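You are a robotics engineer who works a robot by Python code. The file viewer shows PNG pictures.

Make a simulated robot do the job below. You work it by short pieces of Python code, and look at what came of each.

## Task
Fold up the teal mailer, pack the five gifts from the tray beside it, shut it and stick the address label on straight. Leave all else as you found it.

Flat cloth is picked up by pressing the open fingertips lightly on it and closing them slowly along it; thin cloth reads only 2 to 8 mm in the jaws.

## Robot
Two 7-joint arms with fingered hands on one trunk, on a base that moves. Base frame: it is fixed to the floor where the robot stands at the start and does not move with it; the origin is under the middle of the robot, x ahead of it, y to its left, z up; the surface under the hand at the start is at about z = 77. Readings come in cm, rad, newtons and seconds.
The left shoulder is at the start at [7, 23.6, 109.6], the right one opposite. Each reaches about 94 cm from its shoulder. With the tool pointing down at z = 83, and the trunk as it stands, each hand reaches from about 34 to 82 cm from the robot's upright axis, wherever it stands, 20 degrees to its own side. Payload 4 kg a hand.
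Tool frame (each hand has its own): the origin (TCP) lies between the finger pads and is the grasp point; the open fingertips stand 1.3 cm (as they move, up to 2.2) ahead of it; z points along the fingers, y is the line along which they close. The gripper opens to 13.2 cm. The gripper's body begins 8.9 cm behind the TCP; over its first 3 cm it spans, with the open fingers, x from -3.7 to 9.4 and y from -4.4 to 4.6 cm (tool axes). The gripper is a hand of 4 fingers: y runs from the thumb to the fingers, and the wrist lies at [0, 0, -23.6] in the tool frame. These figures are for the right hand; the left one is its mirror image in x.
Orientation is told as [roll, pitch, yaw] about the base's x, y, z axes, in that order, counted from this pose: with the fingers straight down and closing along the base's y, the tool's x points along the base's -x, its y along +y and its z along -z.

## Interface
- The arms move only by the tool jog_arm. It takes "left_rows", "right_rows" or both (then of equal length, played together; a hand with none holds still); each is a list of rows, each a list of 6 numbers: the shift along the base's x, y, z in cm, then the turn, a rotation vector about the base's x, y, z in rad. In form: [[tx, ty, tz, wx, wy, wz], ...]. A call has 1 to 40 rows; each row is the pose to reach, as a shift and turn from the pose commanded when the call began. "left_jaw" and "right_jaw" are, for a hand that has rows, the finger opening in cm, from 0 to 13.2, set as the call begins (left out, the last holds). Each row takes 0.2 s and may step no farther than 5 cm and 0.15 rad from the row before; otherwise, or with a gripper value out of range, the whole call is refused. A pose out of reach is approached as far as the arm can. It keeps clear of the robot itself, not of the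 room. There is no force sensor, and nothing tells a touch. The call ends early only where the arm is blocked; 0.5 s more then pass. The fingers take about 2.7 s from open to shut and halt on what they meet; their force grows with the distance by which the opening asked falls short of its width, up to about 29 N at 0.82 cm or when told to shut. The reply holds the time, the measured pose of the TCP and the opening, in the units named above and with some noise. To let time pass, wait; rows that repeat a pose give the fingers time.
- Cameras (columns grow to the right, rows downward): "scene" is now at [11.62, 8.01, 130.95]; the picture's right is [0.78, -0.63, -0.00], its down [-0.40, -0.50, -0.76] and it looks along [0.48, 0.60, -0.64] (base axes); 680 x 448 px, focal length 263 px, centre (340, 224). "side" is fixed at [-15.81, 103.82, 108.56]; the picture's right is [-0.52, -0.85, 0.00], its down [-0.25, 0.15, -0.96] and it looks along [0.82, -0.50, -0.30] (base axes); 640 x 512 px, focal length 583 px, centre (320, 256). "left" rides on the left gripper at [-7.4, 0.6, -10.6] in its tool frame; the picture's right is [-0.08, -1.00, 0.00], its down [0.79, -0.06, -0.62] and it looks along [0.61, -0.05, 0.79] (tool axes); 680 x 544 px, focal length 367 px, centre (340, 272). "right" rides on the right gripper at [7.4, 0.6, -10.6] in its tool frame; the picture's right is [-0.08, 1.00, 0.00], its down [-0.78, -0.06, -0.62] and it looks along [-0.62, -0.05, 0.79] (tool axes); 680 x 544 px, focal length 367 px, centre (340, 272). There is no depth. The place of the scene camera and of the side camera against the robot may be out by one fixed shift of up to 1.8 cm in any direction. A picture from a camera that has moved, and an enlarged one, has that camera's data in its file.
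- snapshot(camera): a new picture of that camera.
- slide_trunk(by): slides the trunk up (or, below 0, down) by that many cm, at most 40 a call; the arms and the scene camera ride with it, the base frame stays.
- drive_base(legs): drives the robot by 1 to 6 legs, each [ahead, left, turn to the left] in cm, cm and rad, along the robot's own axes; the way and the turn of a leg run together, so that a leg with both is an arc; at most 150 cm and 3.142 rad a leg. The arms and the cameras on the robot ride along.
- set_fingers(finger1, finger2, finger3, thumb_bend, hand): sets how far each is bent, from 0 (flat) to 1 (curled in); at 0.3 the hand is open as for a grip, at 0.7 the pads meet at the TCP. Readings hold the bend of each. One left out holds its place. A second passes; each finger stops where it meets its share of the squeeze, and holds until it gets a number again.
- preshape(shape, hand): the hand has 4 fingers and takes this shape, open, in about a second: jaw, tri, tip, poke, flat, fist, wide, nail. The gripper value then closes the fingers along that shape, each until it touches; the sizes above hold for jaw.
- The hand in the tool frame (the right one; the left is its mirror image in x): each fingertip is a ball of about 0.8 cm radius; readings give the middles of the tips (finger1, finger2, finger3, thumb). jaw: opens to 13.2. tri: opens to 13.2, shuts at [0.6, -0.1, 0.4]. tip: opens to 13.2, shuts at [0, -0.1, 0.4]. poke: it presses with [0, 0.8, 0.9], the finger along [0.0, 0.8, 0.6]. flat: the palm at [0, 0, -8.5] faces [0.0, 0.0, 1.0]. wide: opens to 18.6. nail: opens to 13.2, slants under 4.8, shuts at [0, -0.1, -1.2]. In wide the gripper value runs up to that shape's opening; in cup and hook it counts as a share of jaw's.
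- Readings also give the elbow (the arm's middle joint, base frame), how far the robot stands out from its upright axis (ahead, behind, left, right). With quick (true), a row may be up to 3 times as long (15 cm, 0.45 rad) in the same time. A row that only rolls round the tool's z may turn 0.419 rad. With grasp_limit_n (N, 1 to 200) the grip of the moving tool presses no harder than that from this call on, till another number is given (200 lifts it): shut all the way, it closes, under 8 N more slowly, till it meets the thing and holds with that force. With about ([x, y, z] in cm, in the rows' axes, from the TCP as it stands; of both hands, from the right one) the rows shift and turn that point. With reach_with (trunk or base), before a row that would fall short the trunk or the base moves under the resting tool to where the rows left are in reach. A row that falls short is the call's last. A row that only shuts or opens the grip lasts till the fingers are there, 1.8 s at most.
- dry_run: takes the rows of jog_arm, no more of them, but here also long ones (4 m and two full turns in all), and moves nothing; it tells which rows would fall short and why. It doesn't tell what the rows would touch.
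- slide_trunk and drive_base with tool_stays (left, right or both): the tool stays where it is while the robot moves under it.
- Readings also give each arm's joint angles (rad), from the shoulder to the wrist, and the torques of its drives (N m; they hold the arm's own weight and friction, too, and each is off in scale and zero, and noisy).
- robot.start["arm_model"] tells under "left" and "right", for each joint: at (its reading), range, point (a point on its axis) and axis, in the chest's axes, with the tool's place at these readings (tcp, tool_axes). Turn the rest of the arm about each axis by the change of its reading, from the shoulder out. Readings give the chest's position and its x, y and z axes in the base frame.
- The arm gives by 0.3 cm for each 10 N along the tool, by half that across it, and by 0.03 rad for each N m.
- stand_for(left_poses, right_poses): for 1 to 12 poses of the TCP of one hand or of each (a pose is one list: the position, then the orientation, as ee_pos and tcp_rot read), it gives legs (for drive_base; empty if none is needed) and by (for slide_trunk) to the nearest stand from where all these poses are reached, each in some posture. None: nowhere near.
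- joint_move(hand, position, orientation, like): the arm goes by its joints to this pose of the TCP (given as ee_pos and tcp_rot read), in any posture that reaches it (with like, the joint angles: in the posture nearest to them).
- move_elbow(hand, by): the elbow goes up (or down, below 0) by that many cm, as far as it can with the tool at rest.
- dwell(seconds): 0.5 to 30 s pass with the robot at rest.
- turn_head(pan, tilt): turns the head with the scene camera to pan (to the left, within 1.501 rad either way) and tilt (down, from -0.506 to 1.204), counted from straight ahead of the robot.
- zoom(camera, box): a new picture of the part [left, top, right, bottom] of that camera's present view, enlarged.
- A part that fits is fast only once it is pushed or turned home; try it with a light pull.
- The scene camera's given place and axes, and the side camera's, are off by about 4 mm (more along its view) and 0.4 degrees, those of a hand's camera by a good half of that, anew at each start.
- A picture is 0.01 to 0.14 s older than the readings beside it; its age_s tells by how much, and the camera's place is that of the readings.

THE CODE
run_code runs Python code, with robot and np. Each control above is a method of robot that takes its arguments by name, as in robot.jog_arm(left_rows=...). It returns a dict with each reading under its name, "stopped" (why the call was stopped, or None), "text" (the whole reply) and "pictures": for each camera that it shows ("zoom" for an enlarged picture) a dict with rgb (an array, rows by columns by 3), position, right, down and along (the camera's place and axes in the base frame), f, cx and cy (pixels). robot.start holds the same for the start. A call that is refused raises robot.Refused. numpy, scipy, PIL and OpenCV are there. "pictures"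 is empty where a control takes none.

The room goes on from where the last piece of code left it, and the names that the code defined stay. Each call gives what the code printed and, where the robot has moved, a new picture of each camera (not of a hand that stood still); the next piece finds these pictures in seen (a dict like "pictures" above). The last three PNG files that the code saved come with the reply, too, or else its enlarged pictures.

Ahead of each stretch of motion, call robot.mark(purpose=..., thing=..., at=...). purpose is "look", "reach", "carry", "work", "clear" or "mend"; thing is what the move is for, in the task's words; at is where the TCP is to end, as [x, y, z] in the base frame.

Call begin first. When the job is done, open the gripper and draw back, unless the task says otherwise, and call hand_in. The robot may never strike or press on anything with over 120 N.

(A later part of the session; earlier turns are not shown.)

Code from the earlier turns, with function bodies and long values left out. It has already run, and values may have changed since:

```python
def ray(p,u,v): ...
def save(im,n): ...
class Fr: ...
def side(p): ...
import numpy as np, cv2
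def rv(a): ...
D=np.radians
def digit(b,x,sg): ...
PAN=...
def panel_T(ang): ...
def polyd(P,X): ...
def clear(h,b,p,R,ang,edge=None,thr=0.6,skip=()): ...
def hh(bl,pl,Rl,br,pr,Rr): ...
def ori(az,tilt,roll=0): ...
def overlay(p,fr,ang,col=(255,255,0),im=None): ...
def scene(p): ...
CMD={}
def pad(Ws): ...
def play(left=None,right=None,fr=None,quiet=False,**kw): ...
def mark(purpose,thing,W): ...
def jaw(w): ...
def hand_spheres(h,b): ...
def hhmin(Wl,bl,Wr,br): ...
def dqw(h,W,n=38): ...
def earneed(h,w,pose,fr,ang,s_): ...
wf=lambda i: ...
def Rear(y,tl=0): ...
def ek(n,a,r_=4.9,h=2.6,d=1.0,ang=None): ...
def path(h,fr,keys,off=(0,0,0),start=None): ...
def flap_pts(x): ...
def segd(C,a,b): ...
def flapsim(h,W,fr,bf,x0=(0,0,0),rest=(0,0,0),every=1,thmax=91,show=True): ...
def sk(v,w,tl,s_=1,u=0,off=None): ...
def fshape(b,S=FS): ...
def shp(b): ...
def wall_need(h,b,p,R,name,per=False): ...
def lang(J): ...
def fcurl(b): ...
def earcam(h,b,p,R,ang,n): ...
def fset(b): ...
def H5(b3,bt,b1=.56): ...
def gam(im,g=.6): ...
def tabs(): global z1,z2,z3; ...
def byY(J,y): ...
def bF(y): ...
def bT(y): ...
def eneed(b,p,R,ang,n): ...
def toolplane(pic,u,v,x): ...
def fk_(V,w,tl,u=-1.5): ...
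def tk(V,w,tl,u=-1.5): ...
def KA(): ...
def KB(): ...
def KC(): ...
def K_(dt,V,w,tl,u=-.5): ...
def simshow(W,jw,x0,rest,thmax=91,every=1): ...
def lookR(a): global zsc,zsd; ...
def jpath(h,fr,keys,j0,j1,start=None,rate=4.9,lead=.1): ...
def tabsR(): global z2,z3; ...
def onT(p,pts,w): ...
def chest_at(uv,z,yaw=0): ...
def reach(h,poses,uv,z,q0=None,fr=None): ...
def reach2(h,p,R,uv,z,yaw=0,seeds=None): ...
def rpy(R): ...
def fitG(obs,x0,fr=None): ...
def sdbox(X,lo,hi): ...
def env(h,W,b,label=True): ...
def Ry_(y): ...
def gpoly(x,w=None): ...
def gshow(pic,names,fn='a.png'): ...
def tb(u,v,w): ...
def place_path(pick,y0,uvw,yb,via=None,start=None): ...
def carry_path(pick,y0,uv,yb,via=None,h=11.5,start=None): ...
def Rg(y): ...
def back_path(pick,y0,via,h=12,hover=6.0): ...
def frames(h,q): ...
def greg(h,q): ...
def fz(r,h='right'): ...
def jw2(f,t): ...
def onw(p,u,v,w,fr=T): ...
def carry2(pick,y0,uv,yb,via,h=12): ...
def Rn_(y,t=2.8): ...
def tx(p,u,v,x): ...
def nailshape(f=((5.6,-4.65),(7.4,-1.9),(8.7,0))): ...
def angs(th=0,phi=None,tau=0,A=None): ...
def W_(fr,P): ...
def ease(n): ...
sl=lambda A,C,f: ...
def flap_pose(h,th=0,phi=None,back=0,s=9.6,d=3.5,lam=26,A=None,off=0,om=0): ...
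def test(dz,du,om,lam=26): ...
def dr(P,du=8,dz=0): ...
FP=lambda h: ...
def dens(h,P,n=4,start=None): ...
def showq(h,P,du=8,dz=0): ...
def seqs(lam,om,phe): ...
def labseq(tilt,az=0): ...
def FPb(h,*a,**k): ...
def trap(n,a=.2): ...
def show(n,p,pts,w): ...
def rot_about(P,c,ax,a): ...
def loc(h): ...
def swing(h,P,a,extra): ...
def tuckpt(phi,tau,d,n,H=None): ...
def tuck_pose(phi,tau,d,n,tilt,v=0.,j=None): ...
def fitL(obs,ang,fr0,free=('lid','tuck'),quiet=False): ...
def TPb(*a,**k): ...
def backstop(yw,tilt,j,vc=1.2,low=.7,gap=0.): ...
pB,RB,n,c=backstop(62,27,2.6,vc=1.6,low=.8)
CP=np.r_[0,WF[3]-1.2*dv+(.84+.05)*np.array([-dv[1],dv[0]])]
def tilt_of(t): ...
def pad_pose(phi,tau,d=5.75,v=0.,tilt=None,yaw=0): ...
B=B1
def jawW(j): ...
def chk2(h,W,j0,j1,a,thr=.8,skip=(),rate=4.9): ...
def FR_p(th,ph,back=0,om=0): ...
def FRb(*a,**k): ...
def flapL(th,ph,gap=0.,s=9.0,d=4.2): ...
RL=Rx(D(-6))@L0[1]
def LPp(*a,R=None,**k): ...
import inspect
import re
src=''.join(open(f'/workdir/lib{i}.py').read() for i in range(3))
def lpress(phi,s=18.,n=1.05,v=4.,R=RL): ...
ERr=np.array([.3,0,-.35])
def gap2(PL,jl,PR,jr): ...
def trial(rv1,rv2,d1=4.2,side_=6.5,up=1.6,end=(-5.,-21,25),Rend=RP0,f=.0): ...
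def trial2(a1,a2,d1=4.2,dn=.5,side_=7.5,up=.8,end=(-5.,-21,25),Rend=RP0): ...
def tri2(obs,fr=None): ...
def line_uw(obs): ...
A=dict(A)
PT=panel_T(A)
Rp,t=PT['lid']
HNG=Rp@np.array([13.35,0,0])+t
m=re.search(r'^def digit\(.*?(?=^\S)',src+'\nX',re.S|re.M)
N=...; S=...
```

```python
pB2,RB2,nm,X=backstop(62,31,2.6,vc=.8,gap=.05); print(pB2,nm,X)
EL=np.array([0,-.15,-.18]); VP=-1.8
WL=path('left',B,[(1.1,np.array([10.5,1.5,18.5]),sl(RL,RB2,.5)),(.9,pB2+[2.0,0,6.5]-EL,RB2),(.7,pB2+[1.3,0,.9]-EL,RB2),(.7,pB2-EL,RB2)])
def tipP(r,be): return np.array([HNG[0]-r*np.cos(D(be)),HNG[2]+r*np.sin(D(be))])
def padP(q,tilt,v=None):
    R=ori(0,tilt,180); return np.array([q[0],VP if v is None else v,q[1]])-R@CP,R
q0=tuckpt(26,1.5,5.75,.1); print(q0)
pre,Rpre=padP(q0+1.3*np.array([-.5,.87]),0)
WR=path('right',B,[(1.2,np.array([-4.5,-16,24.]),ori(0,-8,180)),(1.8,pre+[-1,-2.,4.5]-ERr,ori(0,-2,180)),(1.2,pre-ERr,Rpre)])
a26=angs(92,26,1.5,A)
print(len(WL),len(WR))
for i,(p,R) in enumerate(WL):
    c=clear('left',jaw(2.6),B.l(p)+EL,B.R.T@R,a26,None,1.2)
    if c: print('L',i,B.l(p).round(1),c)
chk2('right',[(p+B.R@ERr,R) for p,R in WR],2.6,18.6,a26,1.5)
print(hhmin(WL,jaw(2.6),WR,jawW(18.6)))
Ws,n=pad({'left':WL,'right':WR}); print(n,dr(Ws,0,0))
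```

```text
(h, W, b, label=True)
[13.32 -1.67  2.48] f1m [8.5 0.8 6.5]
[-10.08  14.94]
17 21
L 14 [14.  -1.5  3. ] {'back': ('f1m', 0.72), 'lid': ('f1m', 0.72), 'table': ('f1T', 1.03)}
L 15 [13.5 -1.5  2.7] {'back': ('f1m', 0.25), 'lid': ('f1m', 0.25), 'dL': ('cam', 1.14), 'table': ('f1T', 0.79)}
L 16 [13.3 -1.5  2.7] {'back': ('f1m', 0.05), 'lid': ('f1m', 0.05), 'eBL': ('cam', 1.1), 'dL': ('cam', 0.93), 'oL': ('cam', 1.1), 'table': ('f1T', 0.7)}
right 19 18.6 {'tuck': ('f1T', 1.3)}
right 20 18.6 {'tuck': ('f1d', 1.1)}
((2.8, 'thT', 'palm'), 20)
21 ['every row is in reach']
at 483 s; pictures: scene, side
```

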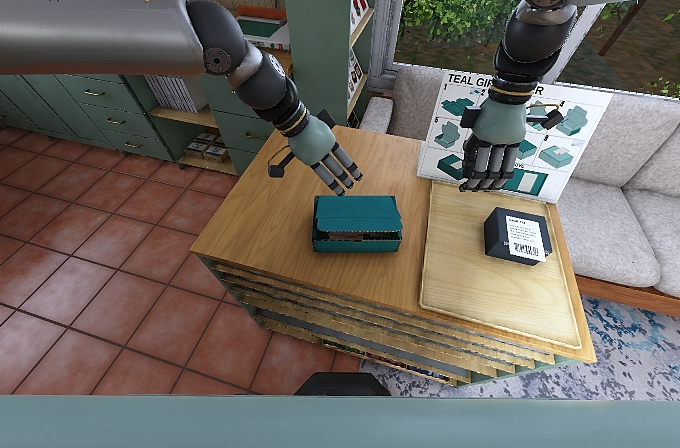

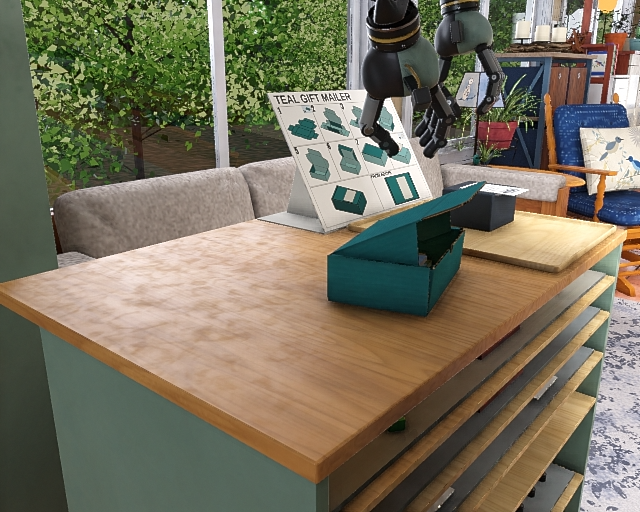

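```python
e1=env('left',WL,jaw(2.6)); e2=env('right',WR,jawW(18.6))
print({k:v for k,v in e1.items() if k in('card','disp','label')},{k:v for k,v in e2.items() if k in('card','disp','label')})
assert not any(k in e1 or k in e2 for k in('card','disp','label'))
mark('reach','tuck of the teal mailer',WR)
r=play(left=WL,right=WR,fr=B,right_jaw=18.6)
z=robot.zoom(camera='side',box=[300,130,540,322]); 
z2=robot.zoom(camera='scene',box=[260,150,440,280]); 
```

```text
{} {}
clock 487.3
left tcp [13.35 -1.73  2.33] err [ 0.03 -0.21 -0.33] rot err [-0.14 -0.09 -0.01] w 2.47 [0.62, 0.62, 0.62, 0.62]
   tips [[10.39, -1.02, 1.35], [11.55, -2.87, 2.44], [12.55, -4.62, 3.31], [15.32, -1.02, 1.35]] 
   q [1.569, 0.089, -2.155, 0.909, -0.572, 0.606, 0.089] tq [23.03, -0.46, 8.21, -0.62, 0.99, 0.55, -0.06]
right tcp [-1.73 -1.81 14.4 ] err [ 0.44 -0.01 -0.33] rot err [ 0.06  0.06 -0.17] w 18.55 [0.01, 0.03, 0.02, 0.0]
   tips [[-12.04, -4.03, 15.7], [-11.78, -1.78, 15.6], [-11.85, 0.56, 15.74], [8.47, -1.8, 15.99]] 
   q [2.028, 0.239, -2.114, 1.714, -1.066, 0.379, -0.138] tq [18.92, 1.4, 6.04, -4.9, -0.31, 0.25, 0.13]
at 487 s; pictures: scene, right, left, side, 843_zoom.png, 844_zoom.png
```

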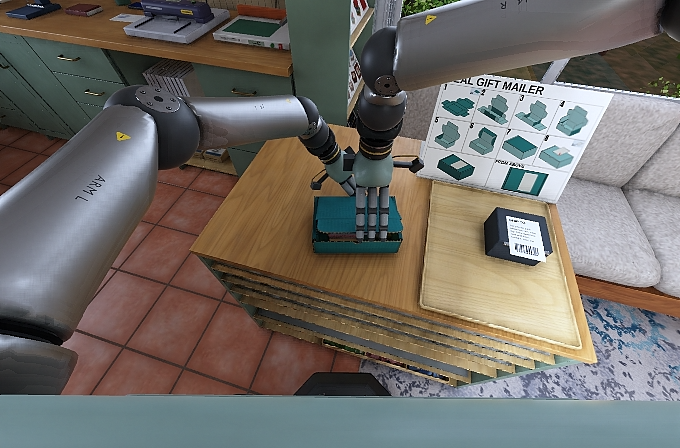

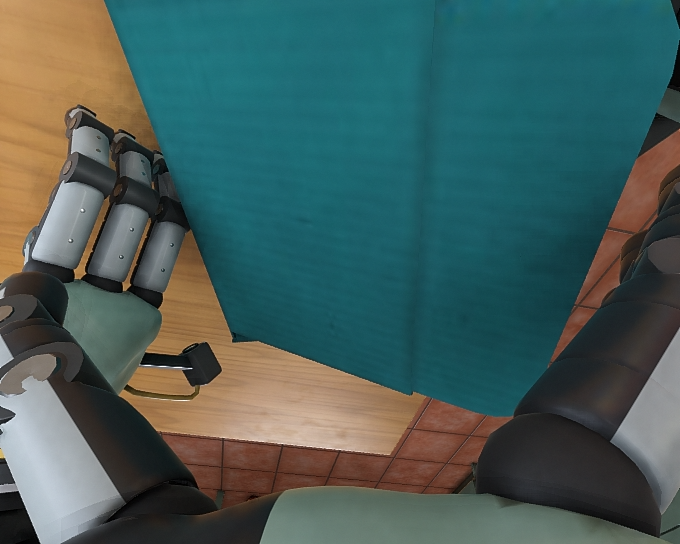

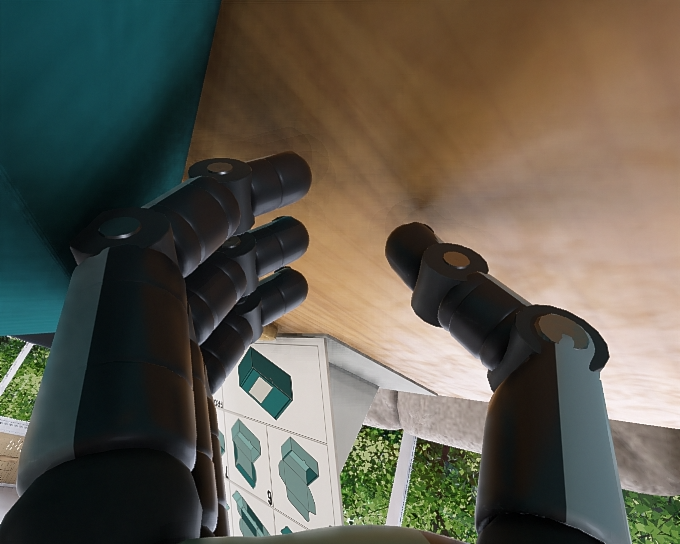

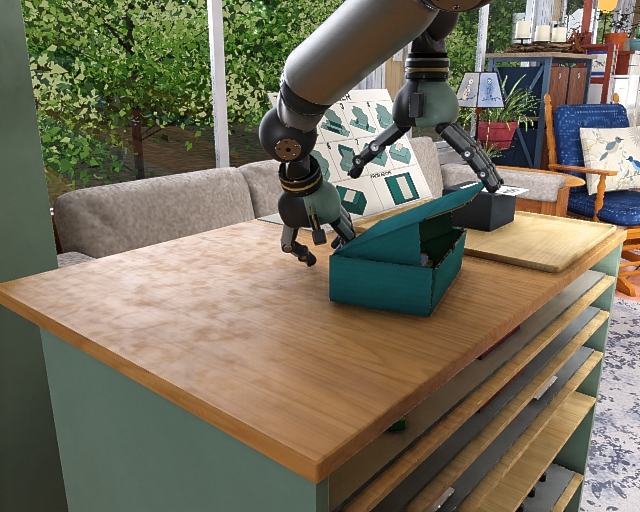

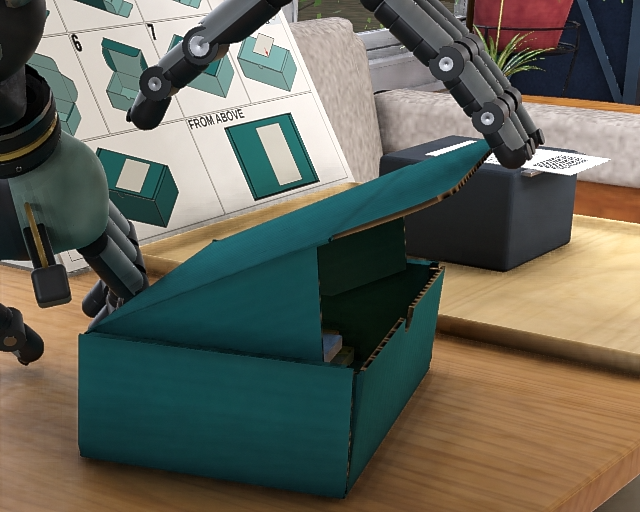

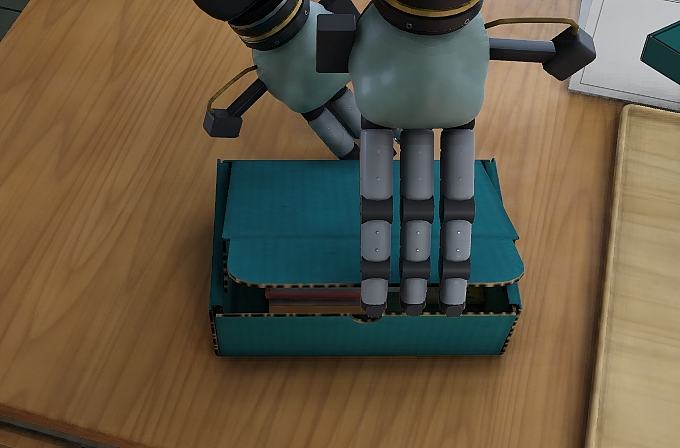

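```python
zs=side(z['pictures']['zoom']); zc=scene(z2['pictures']['zoom']); rc=seen['right']
print('tip top edge',line_uw([(rc,621,195),(rc,588,270),(zc,300,282),(zs,476,168)]))
print('crease',line_uw([(rc,428,180),(zc,300,238)]))
print('hinge',line_uw([(rc,140,92),(rc,222,305),(zc,300,160)]))
B=Fr(B.w([-.32,0,0]),B.yaw)
save(overlay(rc,B,a26,im=gam(rc['rgb'])),'o1.png'); save(overlay(zs,B,a26,im=gam(zs['rgb'])),'o2.png')
```

```text
tip top edge (array([-10.24,  14.79]), array([-0.01,  0.01,  0.13, -0.13]))
crease (array([-5.02, 12.47]), array([0., 0.]))
hinge (array([7.  , 6.64]), array([ 0.01, -0.01, -0.  ]))
at 487 s; pictures: o1.png, o2.png
```

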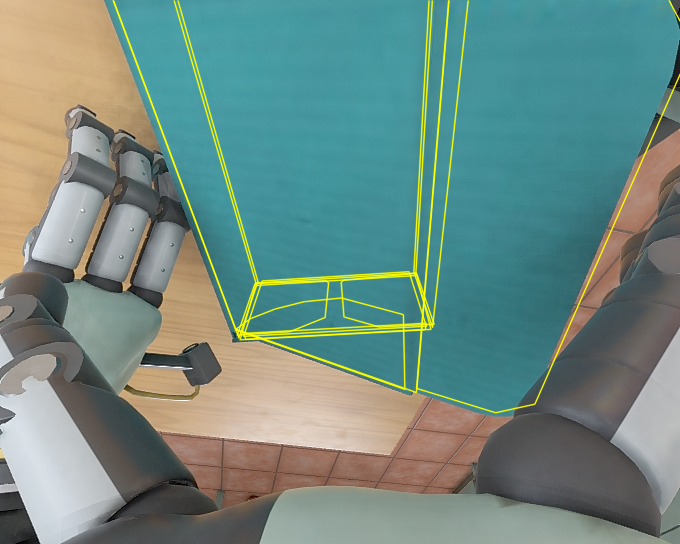

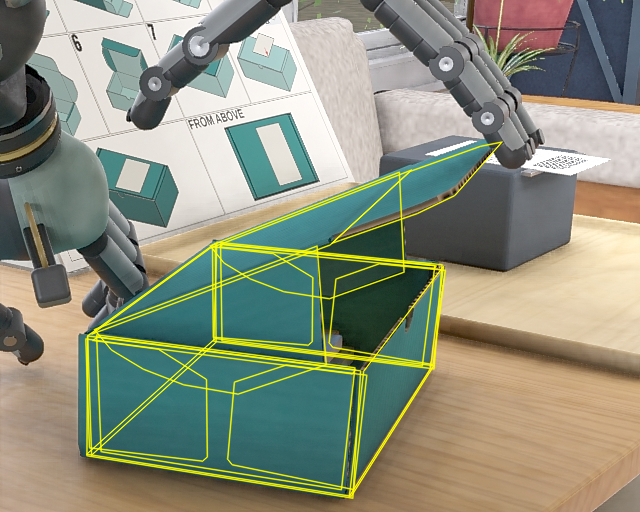

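```python
B=Fr(B.w([.14,0,0]),B.yaw); ERr=np.array([.42,0,-.33])
def foldP(f):
    r_=19.15-5.55*f; be=25.3-10*max(f,0)**.55; ti=21*max(f,0)**.8
    return padP(tipP(r_,be),ti)
def foldA(f):
    r_=19.15-5.55*f; be=25.3-10*max(f,0)**.55
    ta=np.degrees(np.arccos(np.clip((r_**2-13.4**2-5.75**2)/(2*13.4*5.75),-1,1))); return be+np.degrees(np.arctan2(5.75*np.sin(D(ta)),13.4+5.75*np.cos(D(ta)))),ta
for f in (0,.02,.05,.13,.3,.6,.9,1): print(f,np.round(foldA(f),1),foldP(f)[0].round(2),tipP(19.15-5.55*f,25.3-10*f**.55).round(2))
pr,Rr=loc('right'); P0=foldP(0)
Pl=[(pr+(P0[0]-ERr-pr)*k,P0[1]) for k in (.2,.6,1.)]+[(foldP(f)[0]-ERr,foldP(f)[1]) for f in (.025,.065,.11,.14)]
WR=W_(B,Pl)
full=WR+W_(B,[(foldP(f)[0]-ERr,foldP(f)[1]) for f in np.linspace(.2,1,12)])
print(dr({'right':full},0,0), hhmin([CMD['left']],jaw(2.6),full,jawW(18.6)))
for f in (.5,.8,.9,1.):
    ph,ta=foldA(f); print(f,clear('right',jawW(18.6),*foldP(f),angs(92,ph,ta,A),None,1.5))
mark('work','tuck of the teal mailer',WR)
r=play(right=WR,fr=B)
z=robot.zoom(camera='side',box=[300,130,540,322]); 
z2=robot.zoom(camera='scene',box=[260,150,440,280]); 
```

```text
0 [25.3  0. ] [-1.3  -1.8  13.09] [-10.15  14.78]
0.02 [28.2 13.5] [-1.33 -1.8  12.83] [-10.22  14.38]
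0.05 [29.7 21.3] [-1.26 -1.8  12.69] [-10.16  14.08]
0.13 [32.2 34.5] [-0.97 -1.8  12.46] [-9.92 13.51]
0.3 [35.3 52.8] [-0.25 -1.8  12.18] [-9.26 12.62]
0.6 [38.4 75.9] [ 1.1  -1.8  11.91] [-7.91 11.42]
0.9 [39.7 94.6] [ 2.46 -1.8  11.79] [-6.46 10.46]
1 [ 39.9 100.3] [ 2.92 -1.8  11.78] [-5.96 10.18]
['every row is in reach'] ((1.7, 'thT', 'palm'), 11)
0.5 {'tuck': ('f1d', -0.02)}
0.8 {'tuck': ('f1d', -0.02)}
0.9 {'lid': ('f1p', 1.2), 'tuck': ('f1d', -0.03)}
1.0 {'lid': ('f1p', 0.83), 'tuck': ('f1d', -0.08)}
clock 489.2
right tcp [-1.37 -1.94 12.42] err [-0.02 -0.14 -0.35] rot err [-0.    0.92  0.06] w 18.6 [0.0, 0.01, 0.01, 0.0]
   tips [[-11.86, -4.26, 13.15], [-11.68, -1.94, 13.11], [-11.78, 0.37, 13.11], [8.72, -1.89, 14.63]] 
   q [2.011, 0.234, -2.142, 1.751, -1.019, 0.278, -0.105] tq [19.47, 2.76, 5.09, -7.97, 0.19, -1.8, 0.15]
at 489 s; pictures: scene, right, side, 848_zoom.png, 849_zoom.png
```

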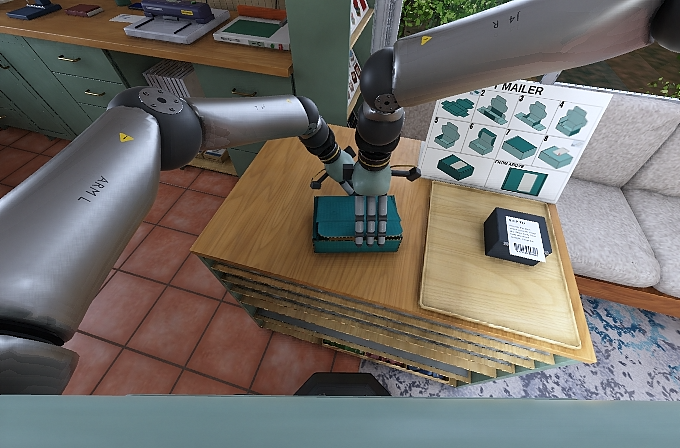

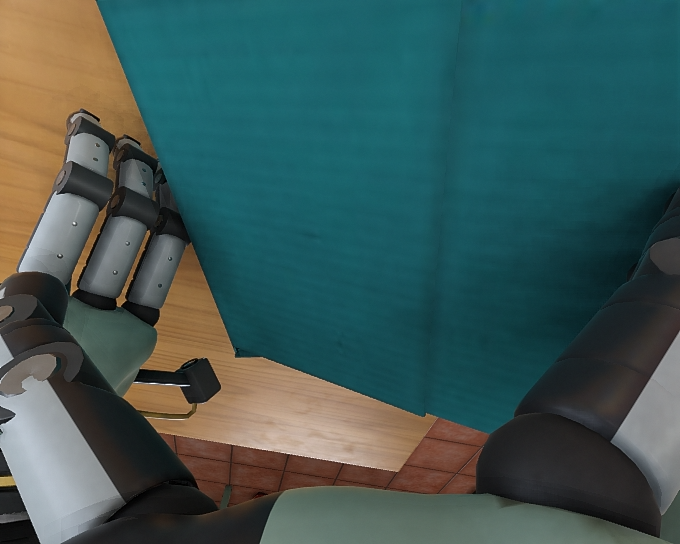

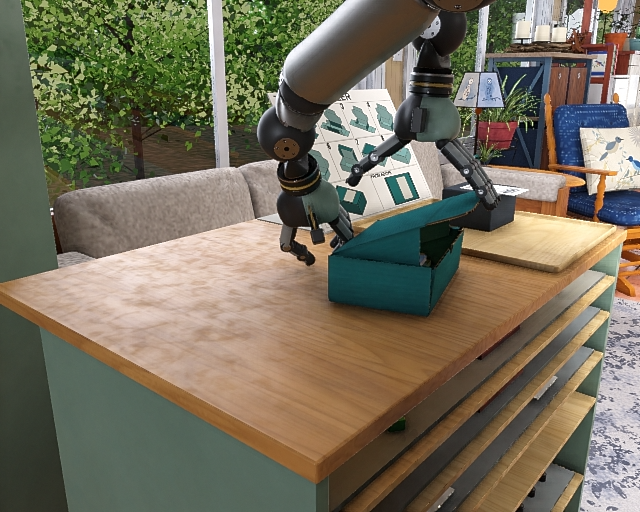

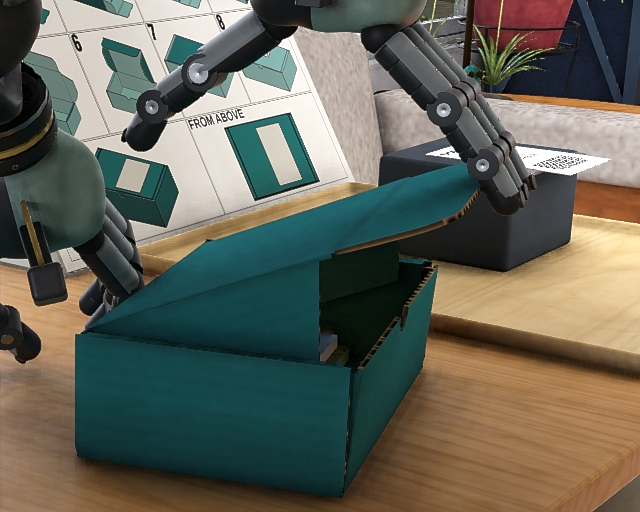

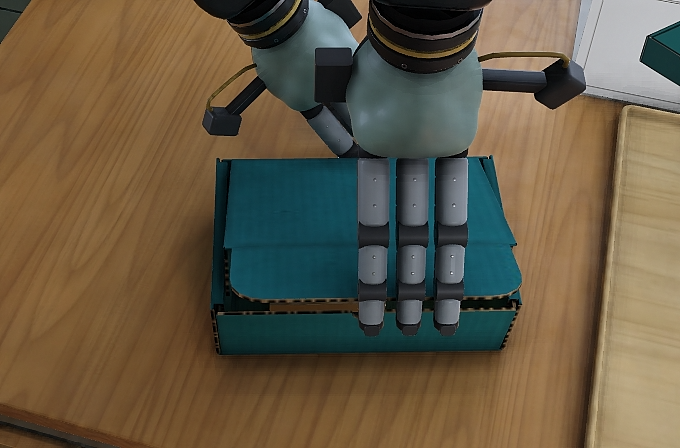

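```python
zs=side(z['pictures']['zoom']); zc=scene(z2['pictures']['zoom']); rc=seen['right']
print('L lid corner',tri2([(zs,322,260),(zc,224,248)]))
print('L tuck root',tri2([(zs,334,252),(zc,230,249)]))
print('tip top edge',line_uw([(zc,300,298),(zs,470,197)]))
print('crease',line_uw([(rc,441,200),(rc,427,415),(zc,300,247)]))
print('hinge',line_uw([(rc,135,95),(rc,225,325),(zc,300,158)]))
zz=side(robot.zoom(camera='side',box=[400,180,500,260])['pictures']['zoom'])
a_=angs(92,23,8,A)
save(overlay(zz,B,a_,im=gam(zz['rgb'])),'o1.png'); save(overlay(rc,B,a_,im=gam(rc['rgb'])),'o2.png')
print(r['left_joint torques'], B.l(np.array(r['left_ee_pos'])), r['left_fingertips'])
```

```text
L lid corner (array([-4.8 ,  9.67, 11.53]), [0.08, 0.08])
L tuck root (array([-5.21,  9.23, 11.89]), [0.03, 0.03])
tip top edge (array([-10.73,  14.3 ]), array([ 0., -0.]))
crease (array([-4.97, 11.69]), array([ 0.23, -0.22, -0.01]))
hinge (array([7.21, 6.91]), array([ 0.03, -0.03, -0.  ]))
[21.38, -2.78, 7.77, 0.78, 0.33, 2.16, -0.05] [13.69 -1.55  2.42] [[-2.27, 1.9, 0.47], [0.07, 2.07, 0.49], [2.26, 2.1, 0.65], [-0.06, -2.26, 0.47]]
at 489 s; pictures: o1.png, o2.png
```

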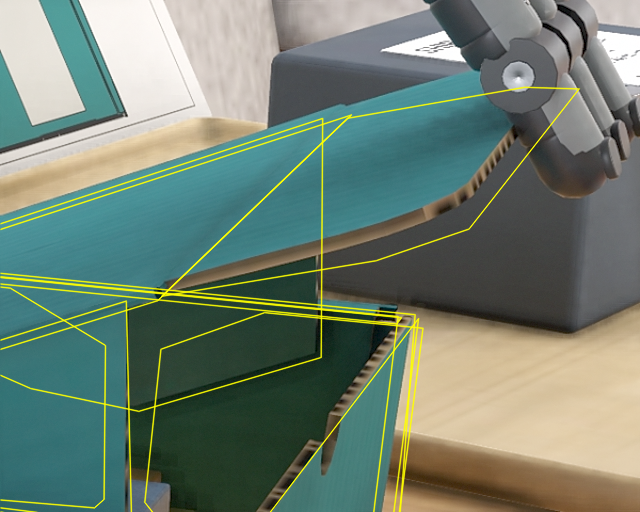

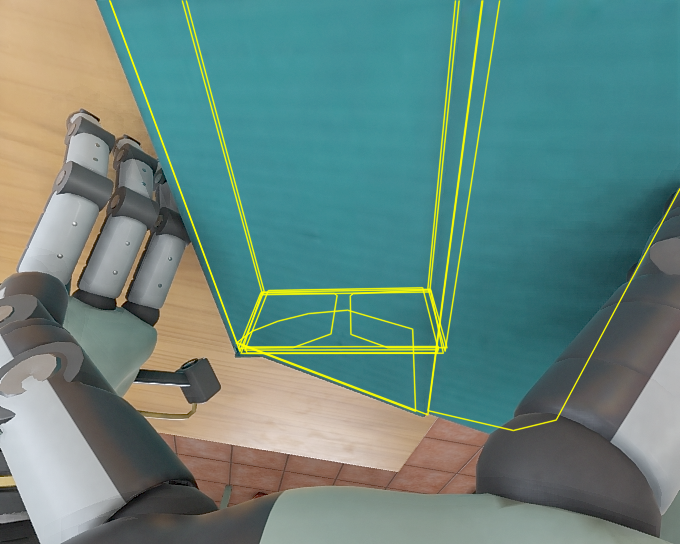

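```python
def onv(p,u,v_,vv):
    o,d=ray(p,u,v_); o=B.l(o); d=B.R.T@d; return (o+d*(vv-o[1])/d[1])[[0,2]]
zz2=side(robot.zoom(camera='side',box=[325,190,485,318])['pictures']['zoom'])
save(gam(zz2['rgb']),'o1.png'); save(gam(zz['rgb']),'o2.png')
a,b=onv(zz,170,282,9.3),onv(zz,425,206,9.3); print(a,b,np.degrees(np.arctan2(b[1]-a[1],a[0]-b[0])))
a,b=onv(zz,350,104,-9.3),onv(zz,478,68,-9.3); print('far edge tuck',a,b,np.degrees(np.arctan2(b[1]-a[1],a[0]-b[0])))
a,b=onv(zz,0,215,-9.8),onv(zz,340,105,-9.8); print('far edge lid',a,b,np.degrees(np.arctan2(b[1]-a[1],a[0]-b[0])))
```

```text
[-5.37 11.99] [-10.18  13.97] 22.310054804960767
far edge tuck [-5.25 12.04] [-8.19 13.15] 20.555333246570292
far edge lid [3.43 8.39] [-4.92 11.9 ] 22.778892023504284
at 489 s; pictures: o1.png, o2.png
```

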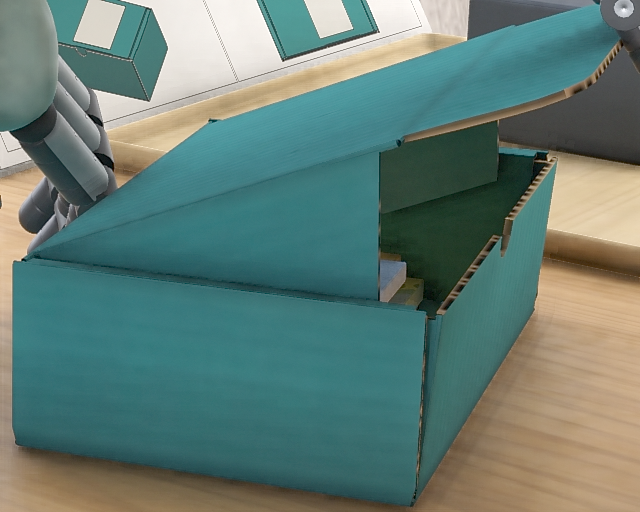

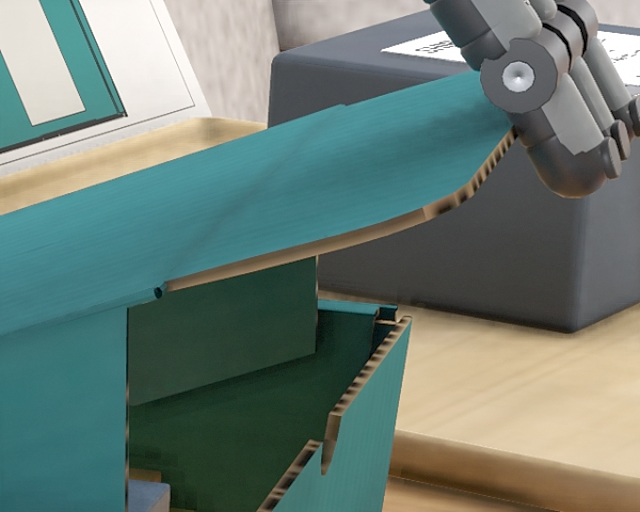

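```python
P0=loc('right'); Hc=np.array([7.3,0,6.6])
WR=W_(B,[rot_about(P0,Hc,(0,-1,0),12*f) for f in trap(7,.3)])
print(dr({'right':WR},0,0), hhmin([CMD['left']],jaw(2.6),WR,jawW(18.6)))
print(clear('right',jawW(18.6),B.l(WR[-1][0]),B.R.T@WR[-1][1],angs(92,20,33,A),None,1.5))
mark('work','tuck of the teal mailer',WR)
r=play(right=WR,fr=B)
zz=side(robot.zoom(camera='side',box=[325,170,505,314])['pictures']['zoom'])
z2=robot.zoom(camera='scene',box=[260,150,440,280]); 
```

```text
['every row is in reach'] ((2.1, 'thT', 'palm'), 0)
{'tuck': ('f1d', 0.34)}
clock 491.2
right tcp [-2.44 -1.79 10.42] err [-0.    0.01 -0.41] rot err [-0.06  0.83  0.06] w 18.53 [0.03, 0.01, 0.02, 0.0]
   tips [[-12.5, -4.1, 8.92], [-12.67, -1.79, 8.94], [-12.64, 0.49, 9.01], [6.96, -1.73, 14.69]] 
   q [2.0, 0.251, -2.157, 1.958, -0.983, -0.058, 0.052] tq [18.99, 2.99, 5.19, -8.07, -0.45, -2.03, 0.03]
at 491 s; pictures: scene, right, side, 855_zoom.png, 856_zoom.png
```

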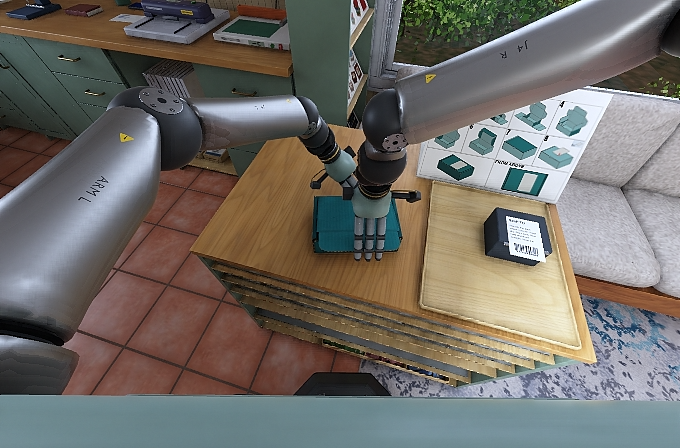

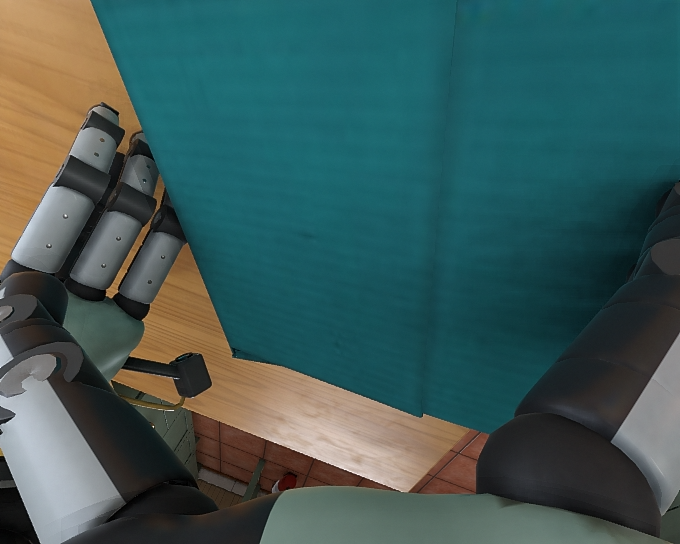

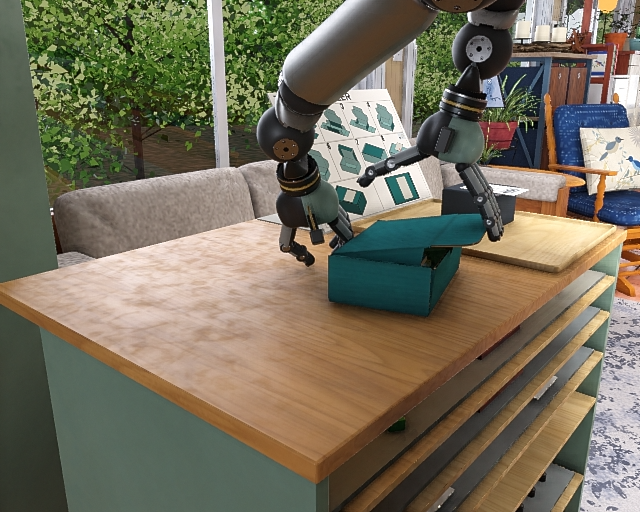

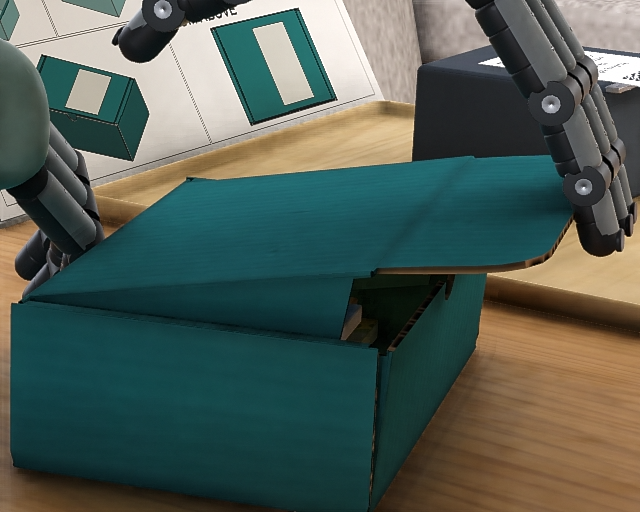

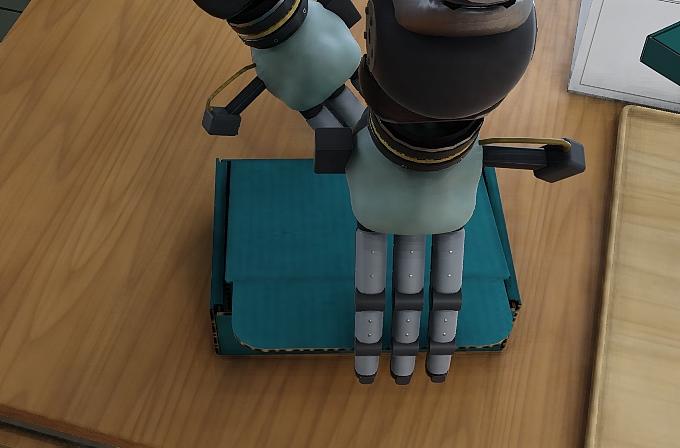

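```python
zz3=side(robot.zoom(camera='side',box=[400,200,500,280])['pictures']['zoom'])
save(gam(zz3['rgb']),'o1.png')
def slope(p,a,b,vv,nm):
    a,b=onv(p,*a,vv),onv(p,*b,vv); print(nm,a.round(2),b.round(2),round(np.degrees(np.arctan2(b[1]-a[1],a[0]-b[0])),1))
slope(zz,(378,269),(520,262),9.3,'near tuck')
slope(zz,(476,157),(548,155),-9.3,'far tuck')
slope(zz,(195,179),(472,156),-9.8,'far lid')
slope(zz,(40,298),(368,272),9.8,'near lid')
print(r['left_joint torques'], B.l(np.array(r['left_ee_pos'])))
```

```text
near tuck [-6.13  9.25] [-11.05  10.07] 9.5
far tuck [-6.08  9.29] [-9.12  9.67] 7.0
far lid [6.81 6.93] [-5.82  9.21] 10.2
near lid [6.66 6.74] [-5.88  9.24] 11.3
[21.25, -3.04, 8.38, 1.51, 0.47, 2.87, 0.02] [13.86 -1.5   2.47]
at 491 s; pictures: o1.png
```

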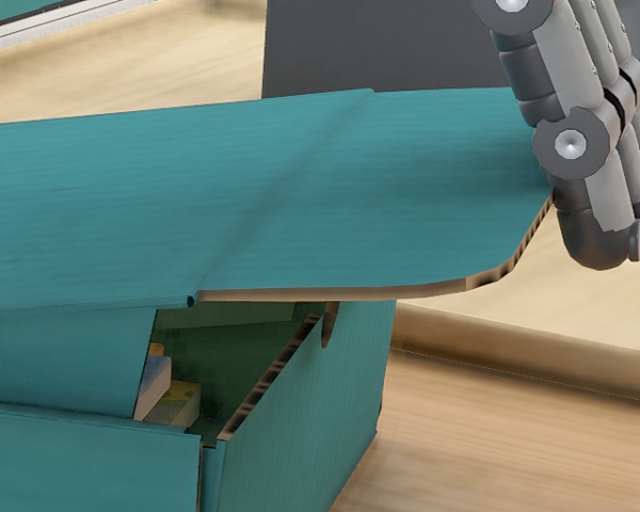

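```python
P0=loc('right'); CPc=np.array([0,8.65,-2.0]); c0=P0[0]+P0[1]@CPc; print('cmd contact',c0.round(2))
def swing(f,deg,rot):
    c=rot_about((c0,P0[1]),Hc,(0,-1,0),deg*f)[0]; R=rv(np.array([0,-1.,0])*D(rot*f))@P0[1]; return c-R@CPc,R
for rot in (4,8,12):
    WR=W_(B,[swing(f,12.3,rot) for f in trap(8,.3)])
    print(rot,dr({'right':WR},0,0), hhmin([(CMD['left'][0]+B.R@[.3,0,-.3],CMD['left'][1])],jaw(2.6),[(p+B.R@[0,0,-.4],R) for p,R in WR],jawW(18.6)),clear('right',jawW(18.6),B.l(WR[-1][0])+[0,0,-.4],B.R.T@WR[-1][1],angs(92,7,30,A),None,2))
```

```text
cmd contact [-11.3   -1.8   10.32]
4 ['every row is in reach'] ((3.6, 'thT', 'f2p'), 7) {'tuck': ('f1d', -0.01)}
8 ['every row is in reach'] ((3.6, 'thT', 'palm'), 0) {'tuck': ('f1d', 0.0)}
12 ['every row is in reach'] ((3.6, 'thT', 'palm'), 0) {'tuck': ('f2d', 0.02)}
at 491 s; pictures: scene, side
```

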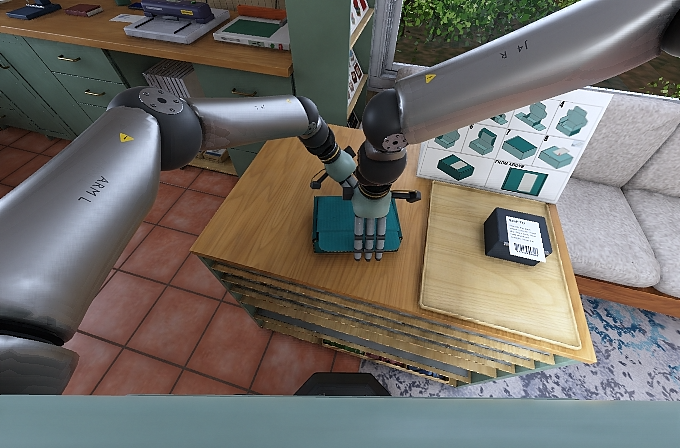

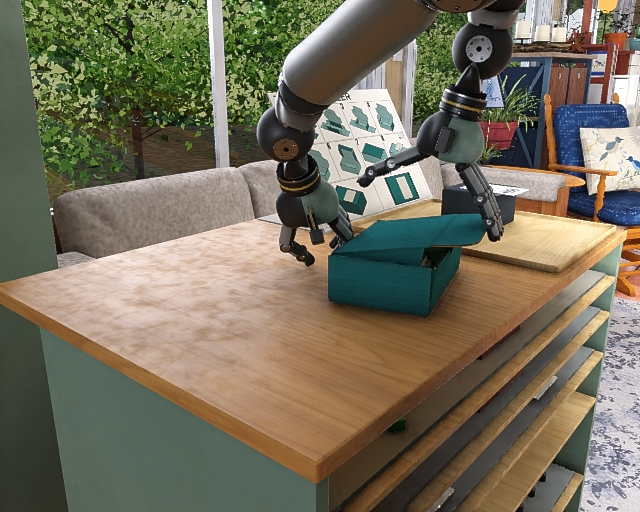

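```python
WR=W_(B,[swing(f,12.0,5) for f in trap(8,.3)])
mark('work','tuck of the teal mailer',WR)
r=play(right=WR,fr=B)
zz=side(robot.zoom(camera='side',box=[325,175,505,319])['pictures']['zoom'])
z2=robot.zoom(camera='scene',box=[260,160,440,290]); 
print(r['left_joint torques'], B.l(np.array(r['left_ee_pos'])))
```

```text
clock 493.2
right tcp [-2.8  -1.85  7.49] err [ 0.08 -0.05 -0.16] rot err [-0.12  0.9   0.29] w 18.53 [0.02, 0.02, 0.02, 0.0]
   tips [[-12.79, -4.17, 5.25], [-12.85, -1.84, 5.14], [-12.8, 0.32, 5.07], [6.19, -1.75, 12.55]] 
   q [1.941, 0.223, -2.201, 2.002, -0.958, -0.244, 0.105] tq [18.17, 2.12, 5.03, -6.77, -0.54, -1.49, 0.1]
[21.36, -2.79, 8.2, 1.27, 0.52, 1.87, 0.05] [13.81 -1.51  2.52]
at 493 s; pictures: scene, right, side, 864_zoom.png, 865_zoom.png
```

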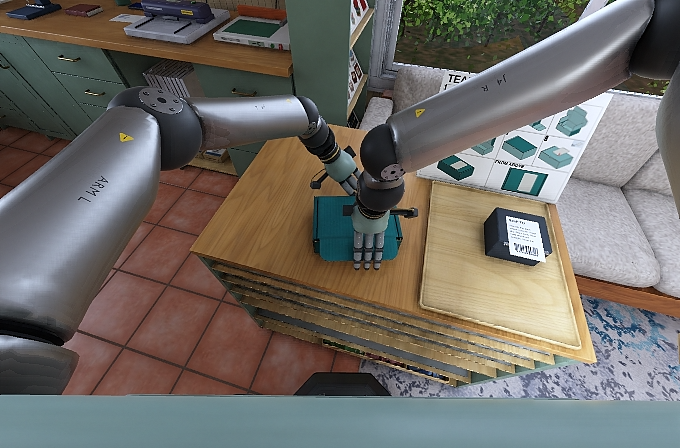

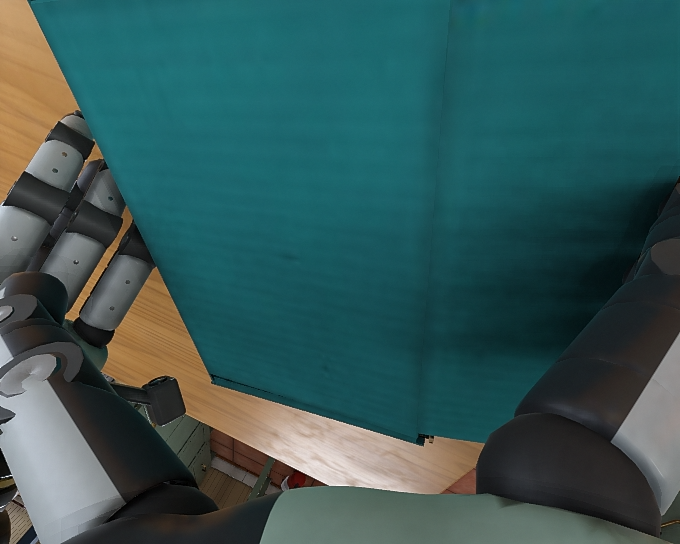

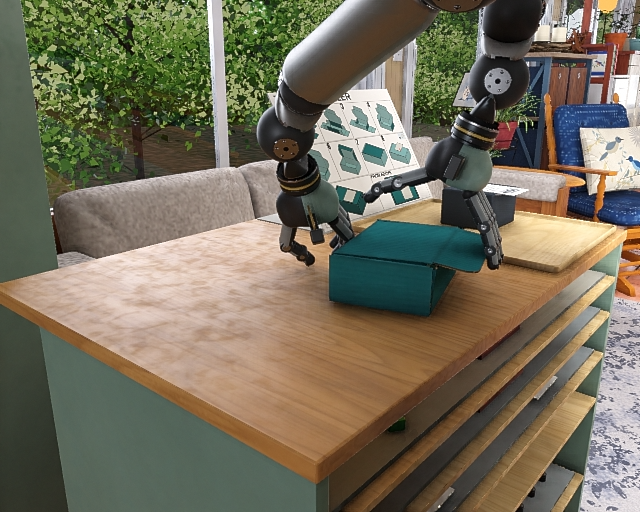

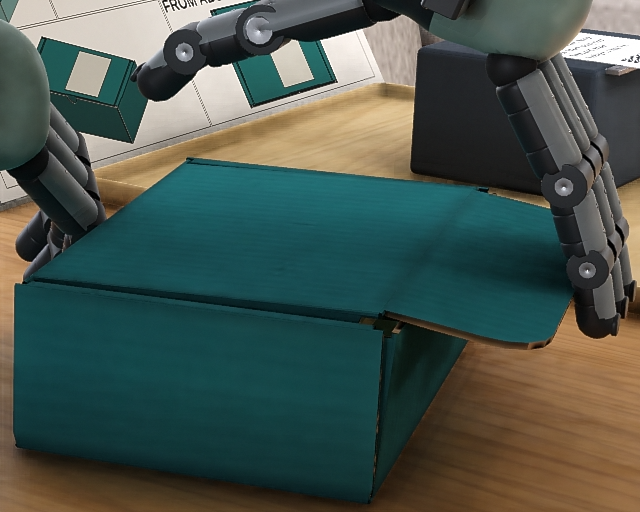

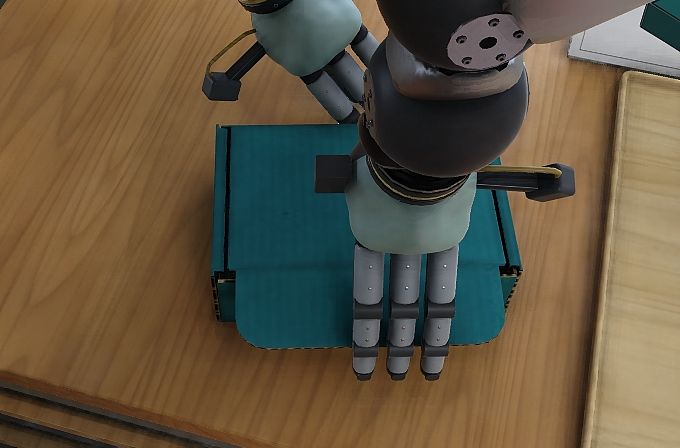

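```python
slope(zz,(388,311),(520,343),9.3,'near tuck')
slope(zz,(492,194),(548,208),-9.3,'far tuck')
slope(zz,(195,160),(478,188),-9.8,'far lid')
slope(zz,(40,279),(380,314),9.8,'near lid')
zz3=side(robot.zoom(camera='side',box=[415,220,515,300])['pictures']['zoom'])
save(gam(zz3['rgb']),'o1.png')
print(r['right_joint torques'],r['right_fingertips'])
H2=np.array([7.35,0,6.6]); E=np.array([-7.3,6.85])
from scipy.optimize import brentq
def phi_f(ta):
    def g(ph):
        C=tuckpt(ph,ta,0,0,H2); ps=D(ph-ta); return (C-E)@np.array([np.sin(ps),np.cos(ps)])-.15
    return brentq(g,-5,30)
for ta in (2,10,20,30,45,60): ph=phi_f(ta); q=tuckpt(ph,ta,5.75,.1,H2); print(ta,round(ph,1),q.round(2),round(np.hypot(*(q-H2[[0,2]])),2))
pm=B.l(np.array(r['right_ee_pos'])); print('contact',(pm+loc('right')[1]@CPc).round(2))
```

```text
near tuck [-6.61  7.06] [-11.33   6.49] -7.0
far tuck [-6.94  6.92] [-9.37  6.54] -8.7
far lid [6.81 6.99] [-6.23  7.  ] 0.0
near lid [6.66 6.79] [-6.44  7.08] 1.3
[18.17, 2.12, 5.03, -6.77, -0.54, -1.49, 0.1] [[2.26, 10.15, -1.39], [-0.07, 10.23, -1.31], [-2.23, 10.2, -1.23], [-0.04, -10.2, -1.6]]
2 1.7 [-11.79   7.08] 19.15
10 2.4 [-11.75   6.51] 19.1
20 3.4 [-11.56   5.84] 18.93
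30 4.4 [-11.24   5.24] 18.64
45 6.5 [-10.52   4.6 ] 17.99
60 9.6 [-9.6   4.45] 17.09
contact [-11.59  -1.85   6.2 ]
at 493 s; pictures: o1.png
```

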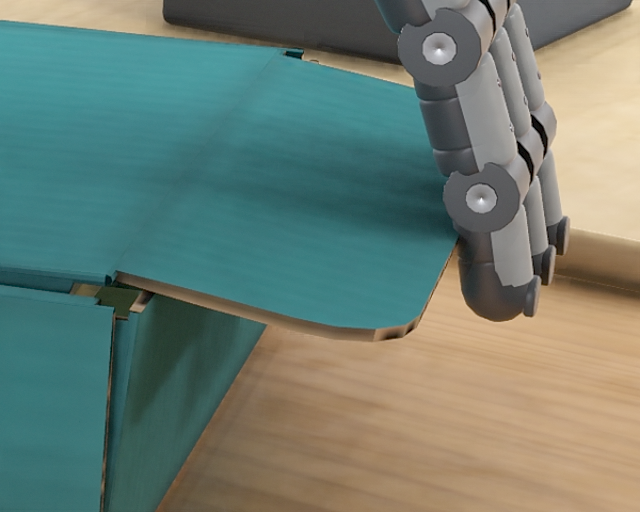

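```python
P0=loc('right'); c0=P0[0]+P0[1]@CPc
ds=[(.1,-.25),(.27,-.62),(.5,-.98),(.8,-1.2),(1.15,-1.27),(1.45,-1.22),(1.6,-1.15)]
WR=W_(B,[(P0[0]+[a,0,b],P0[1]) for a,b in ds])
print(dr({'right':WR},0,0), hhmin([(CMD['left'][0]+B.R@[.3,0,-.3],CMD['left'][1])],jaw(2.6),[(p+B.R@[0,0,-.3],R) for p,R in WR],jawW(18.6)))
mark('work','tuck of the teal mailer',WR)
r=play(right=WR,fr=B)
zz=side(robot.zoom(camera='side',box=[325,175,505,319])['pictures']['zoom'])
z2=robot.zoom(camera='scene',box=[260,160,440,290]); 
print(r['left_joint torques'], B.l(np.array(r['left_ee_pos'])))
```

```text
['every row is in reach'] ((2.1, 'thT', 'f3p'), 6)
clock 495.1
right tcp [-1.23 -1.78  6.01] err [ 0.05  0.02 -0.49] rot err [-0.17  0.33  0.18] w 18.47 [0.02, 0.04, 0.04, 0.0]
   tips [[-11.2, -4.08, 3.67], [-11.09, -1.76, 3.5], [-11.09, 0.56, 3.49], [7.72, -1.69, 11.16]] 
   q [1.918, 0.206, -2.231, 1.941, -0.923, -0.251, 0.068] tq [20.22, 1.67, 6.01, -6.78, -0.33, -1.46, 0.16]
[21.71, -2.11, 8.17, 1.38, 0.42, 2.0, 0.03] [13.69 -1.67  2.45]
at 495 s; pictures: scene, right, side, 870_zoom.png, 871_zoom.png
```

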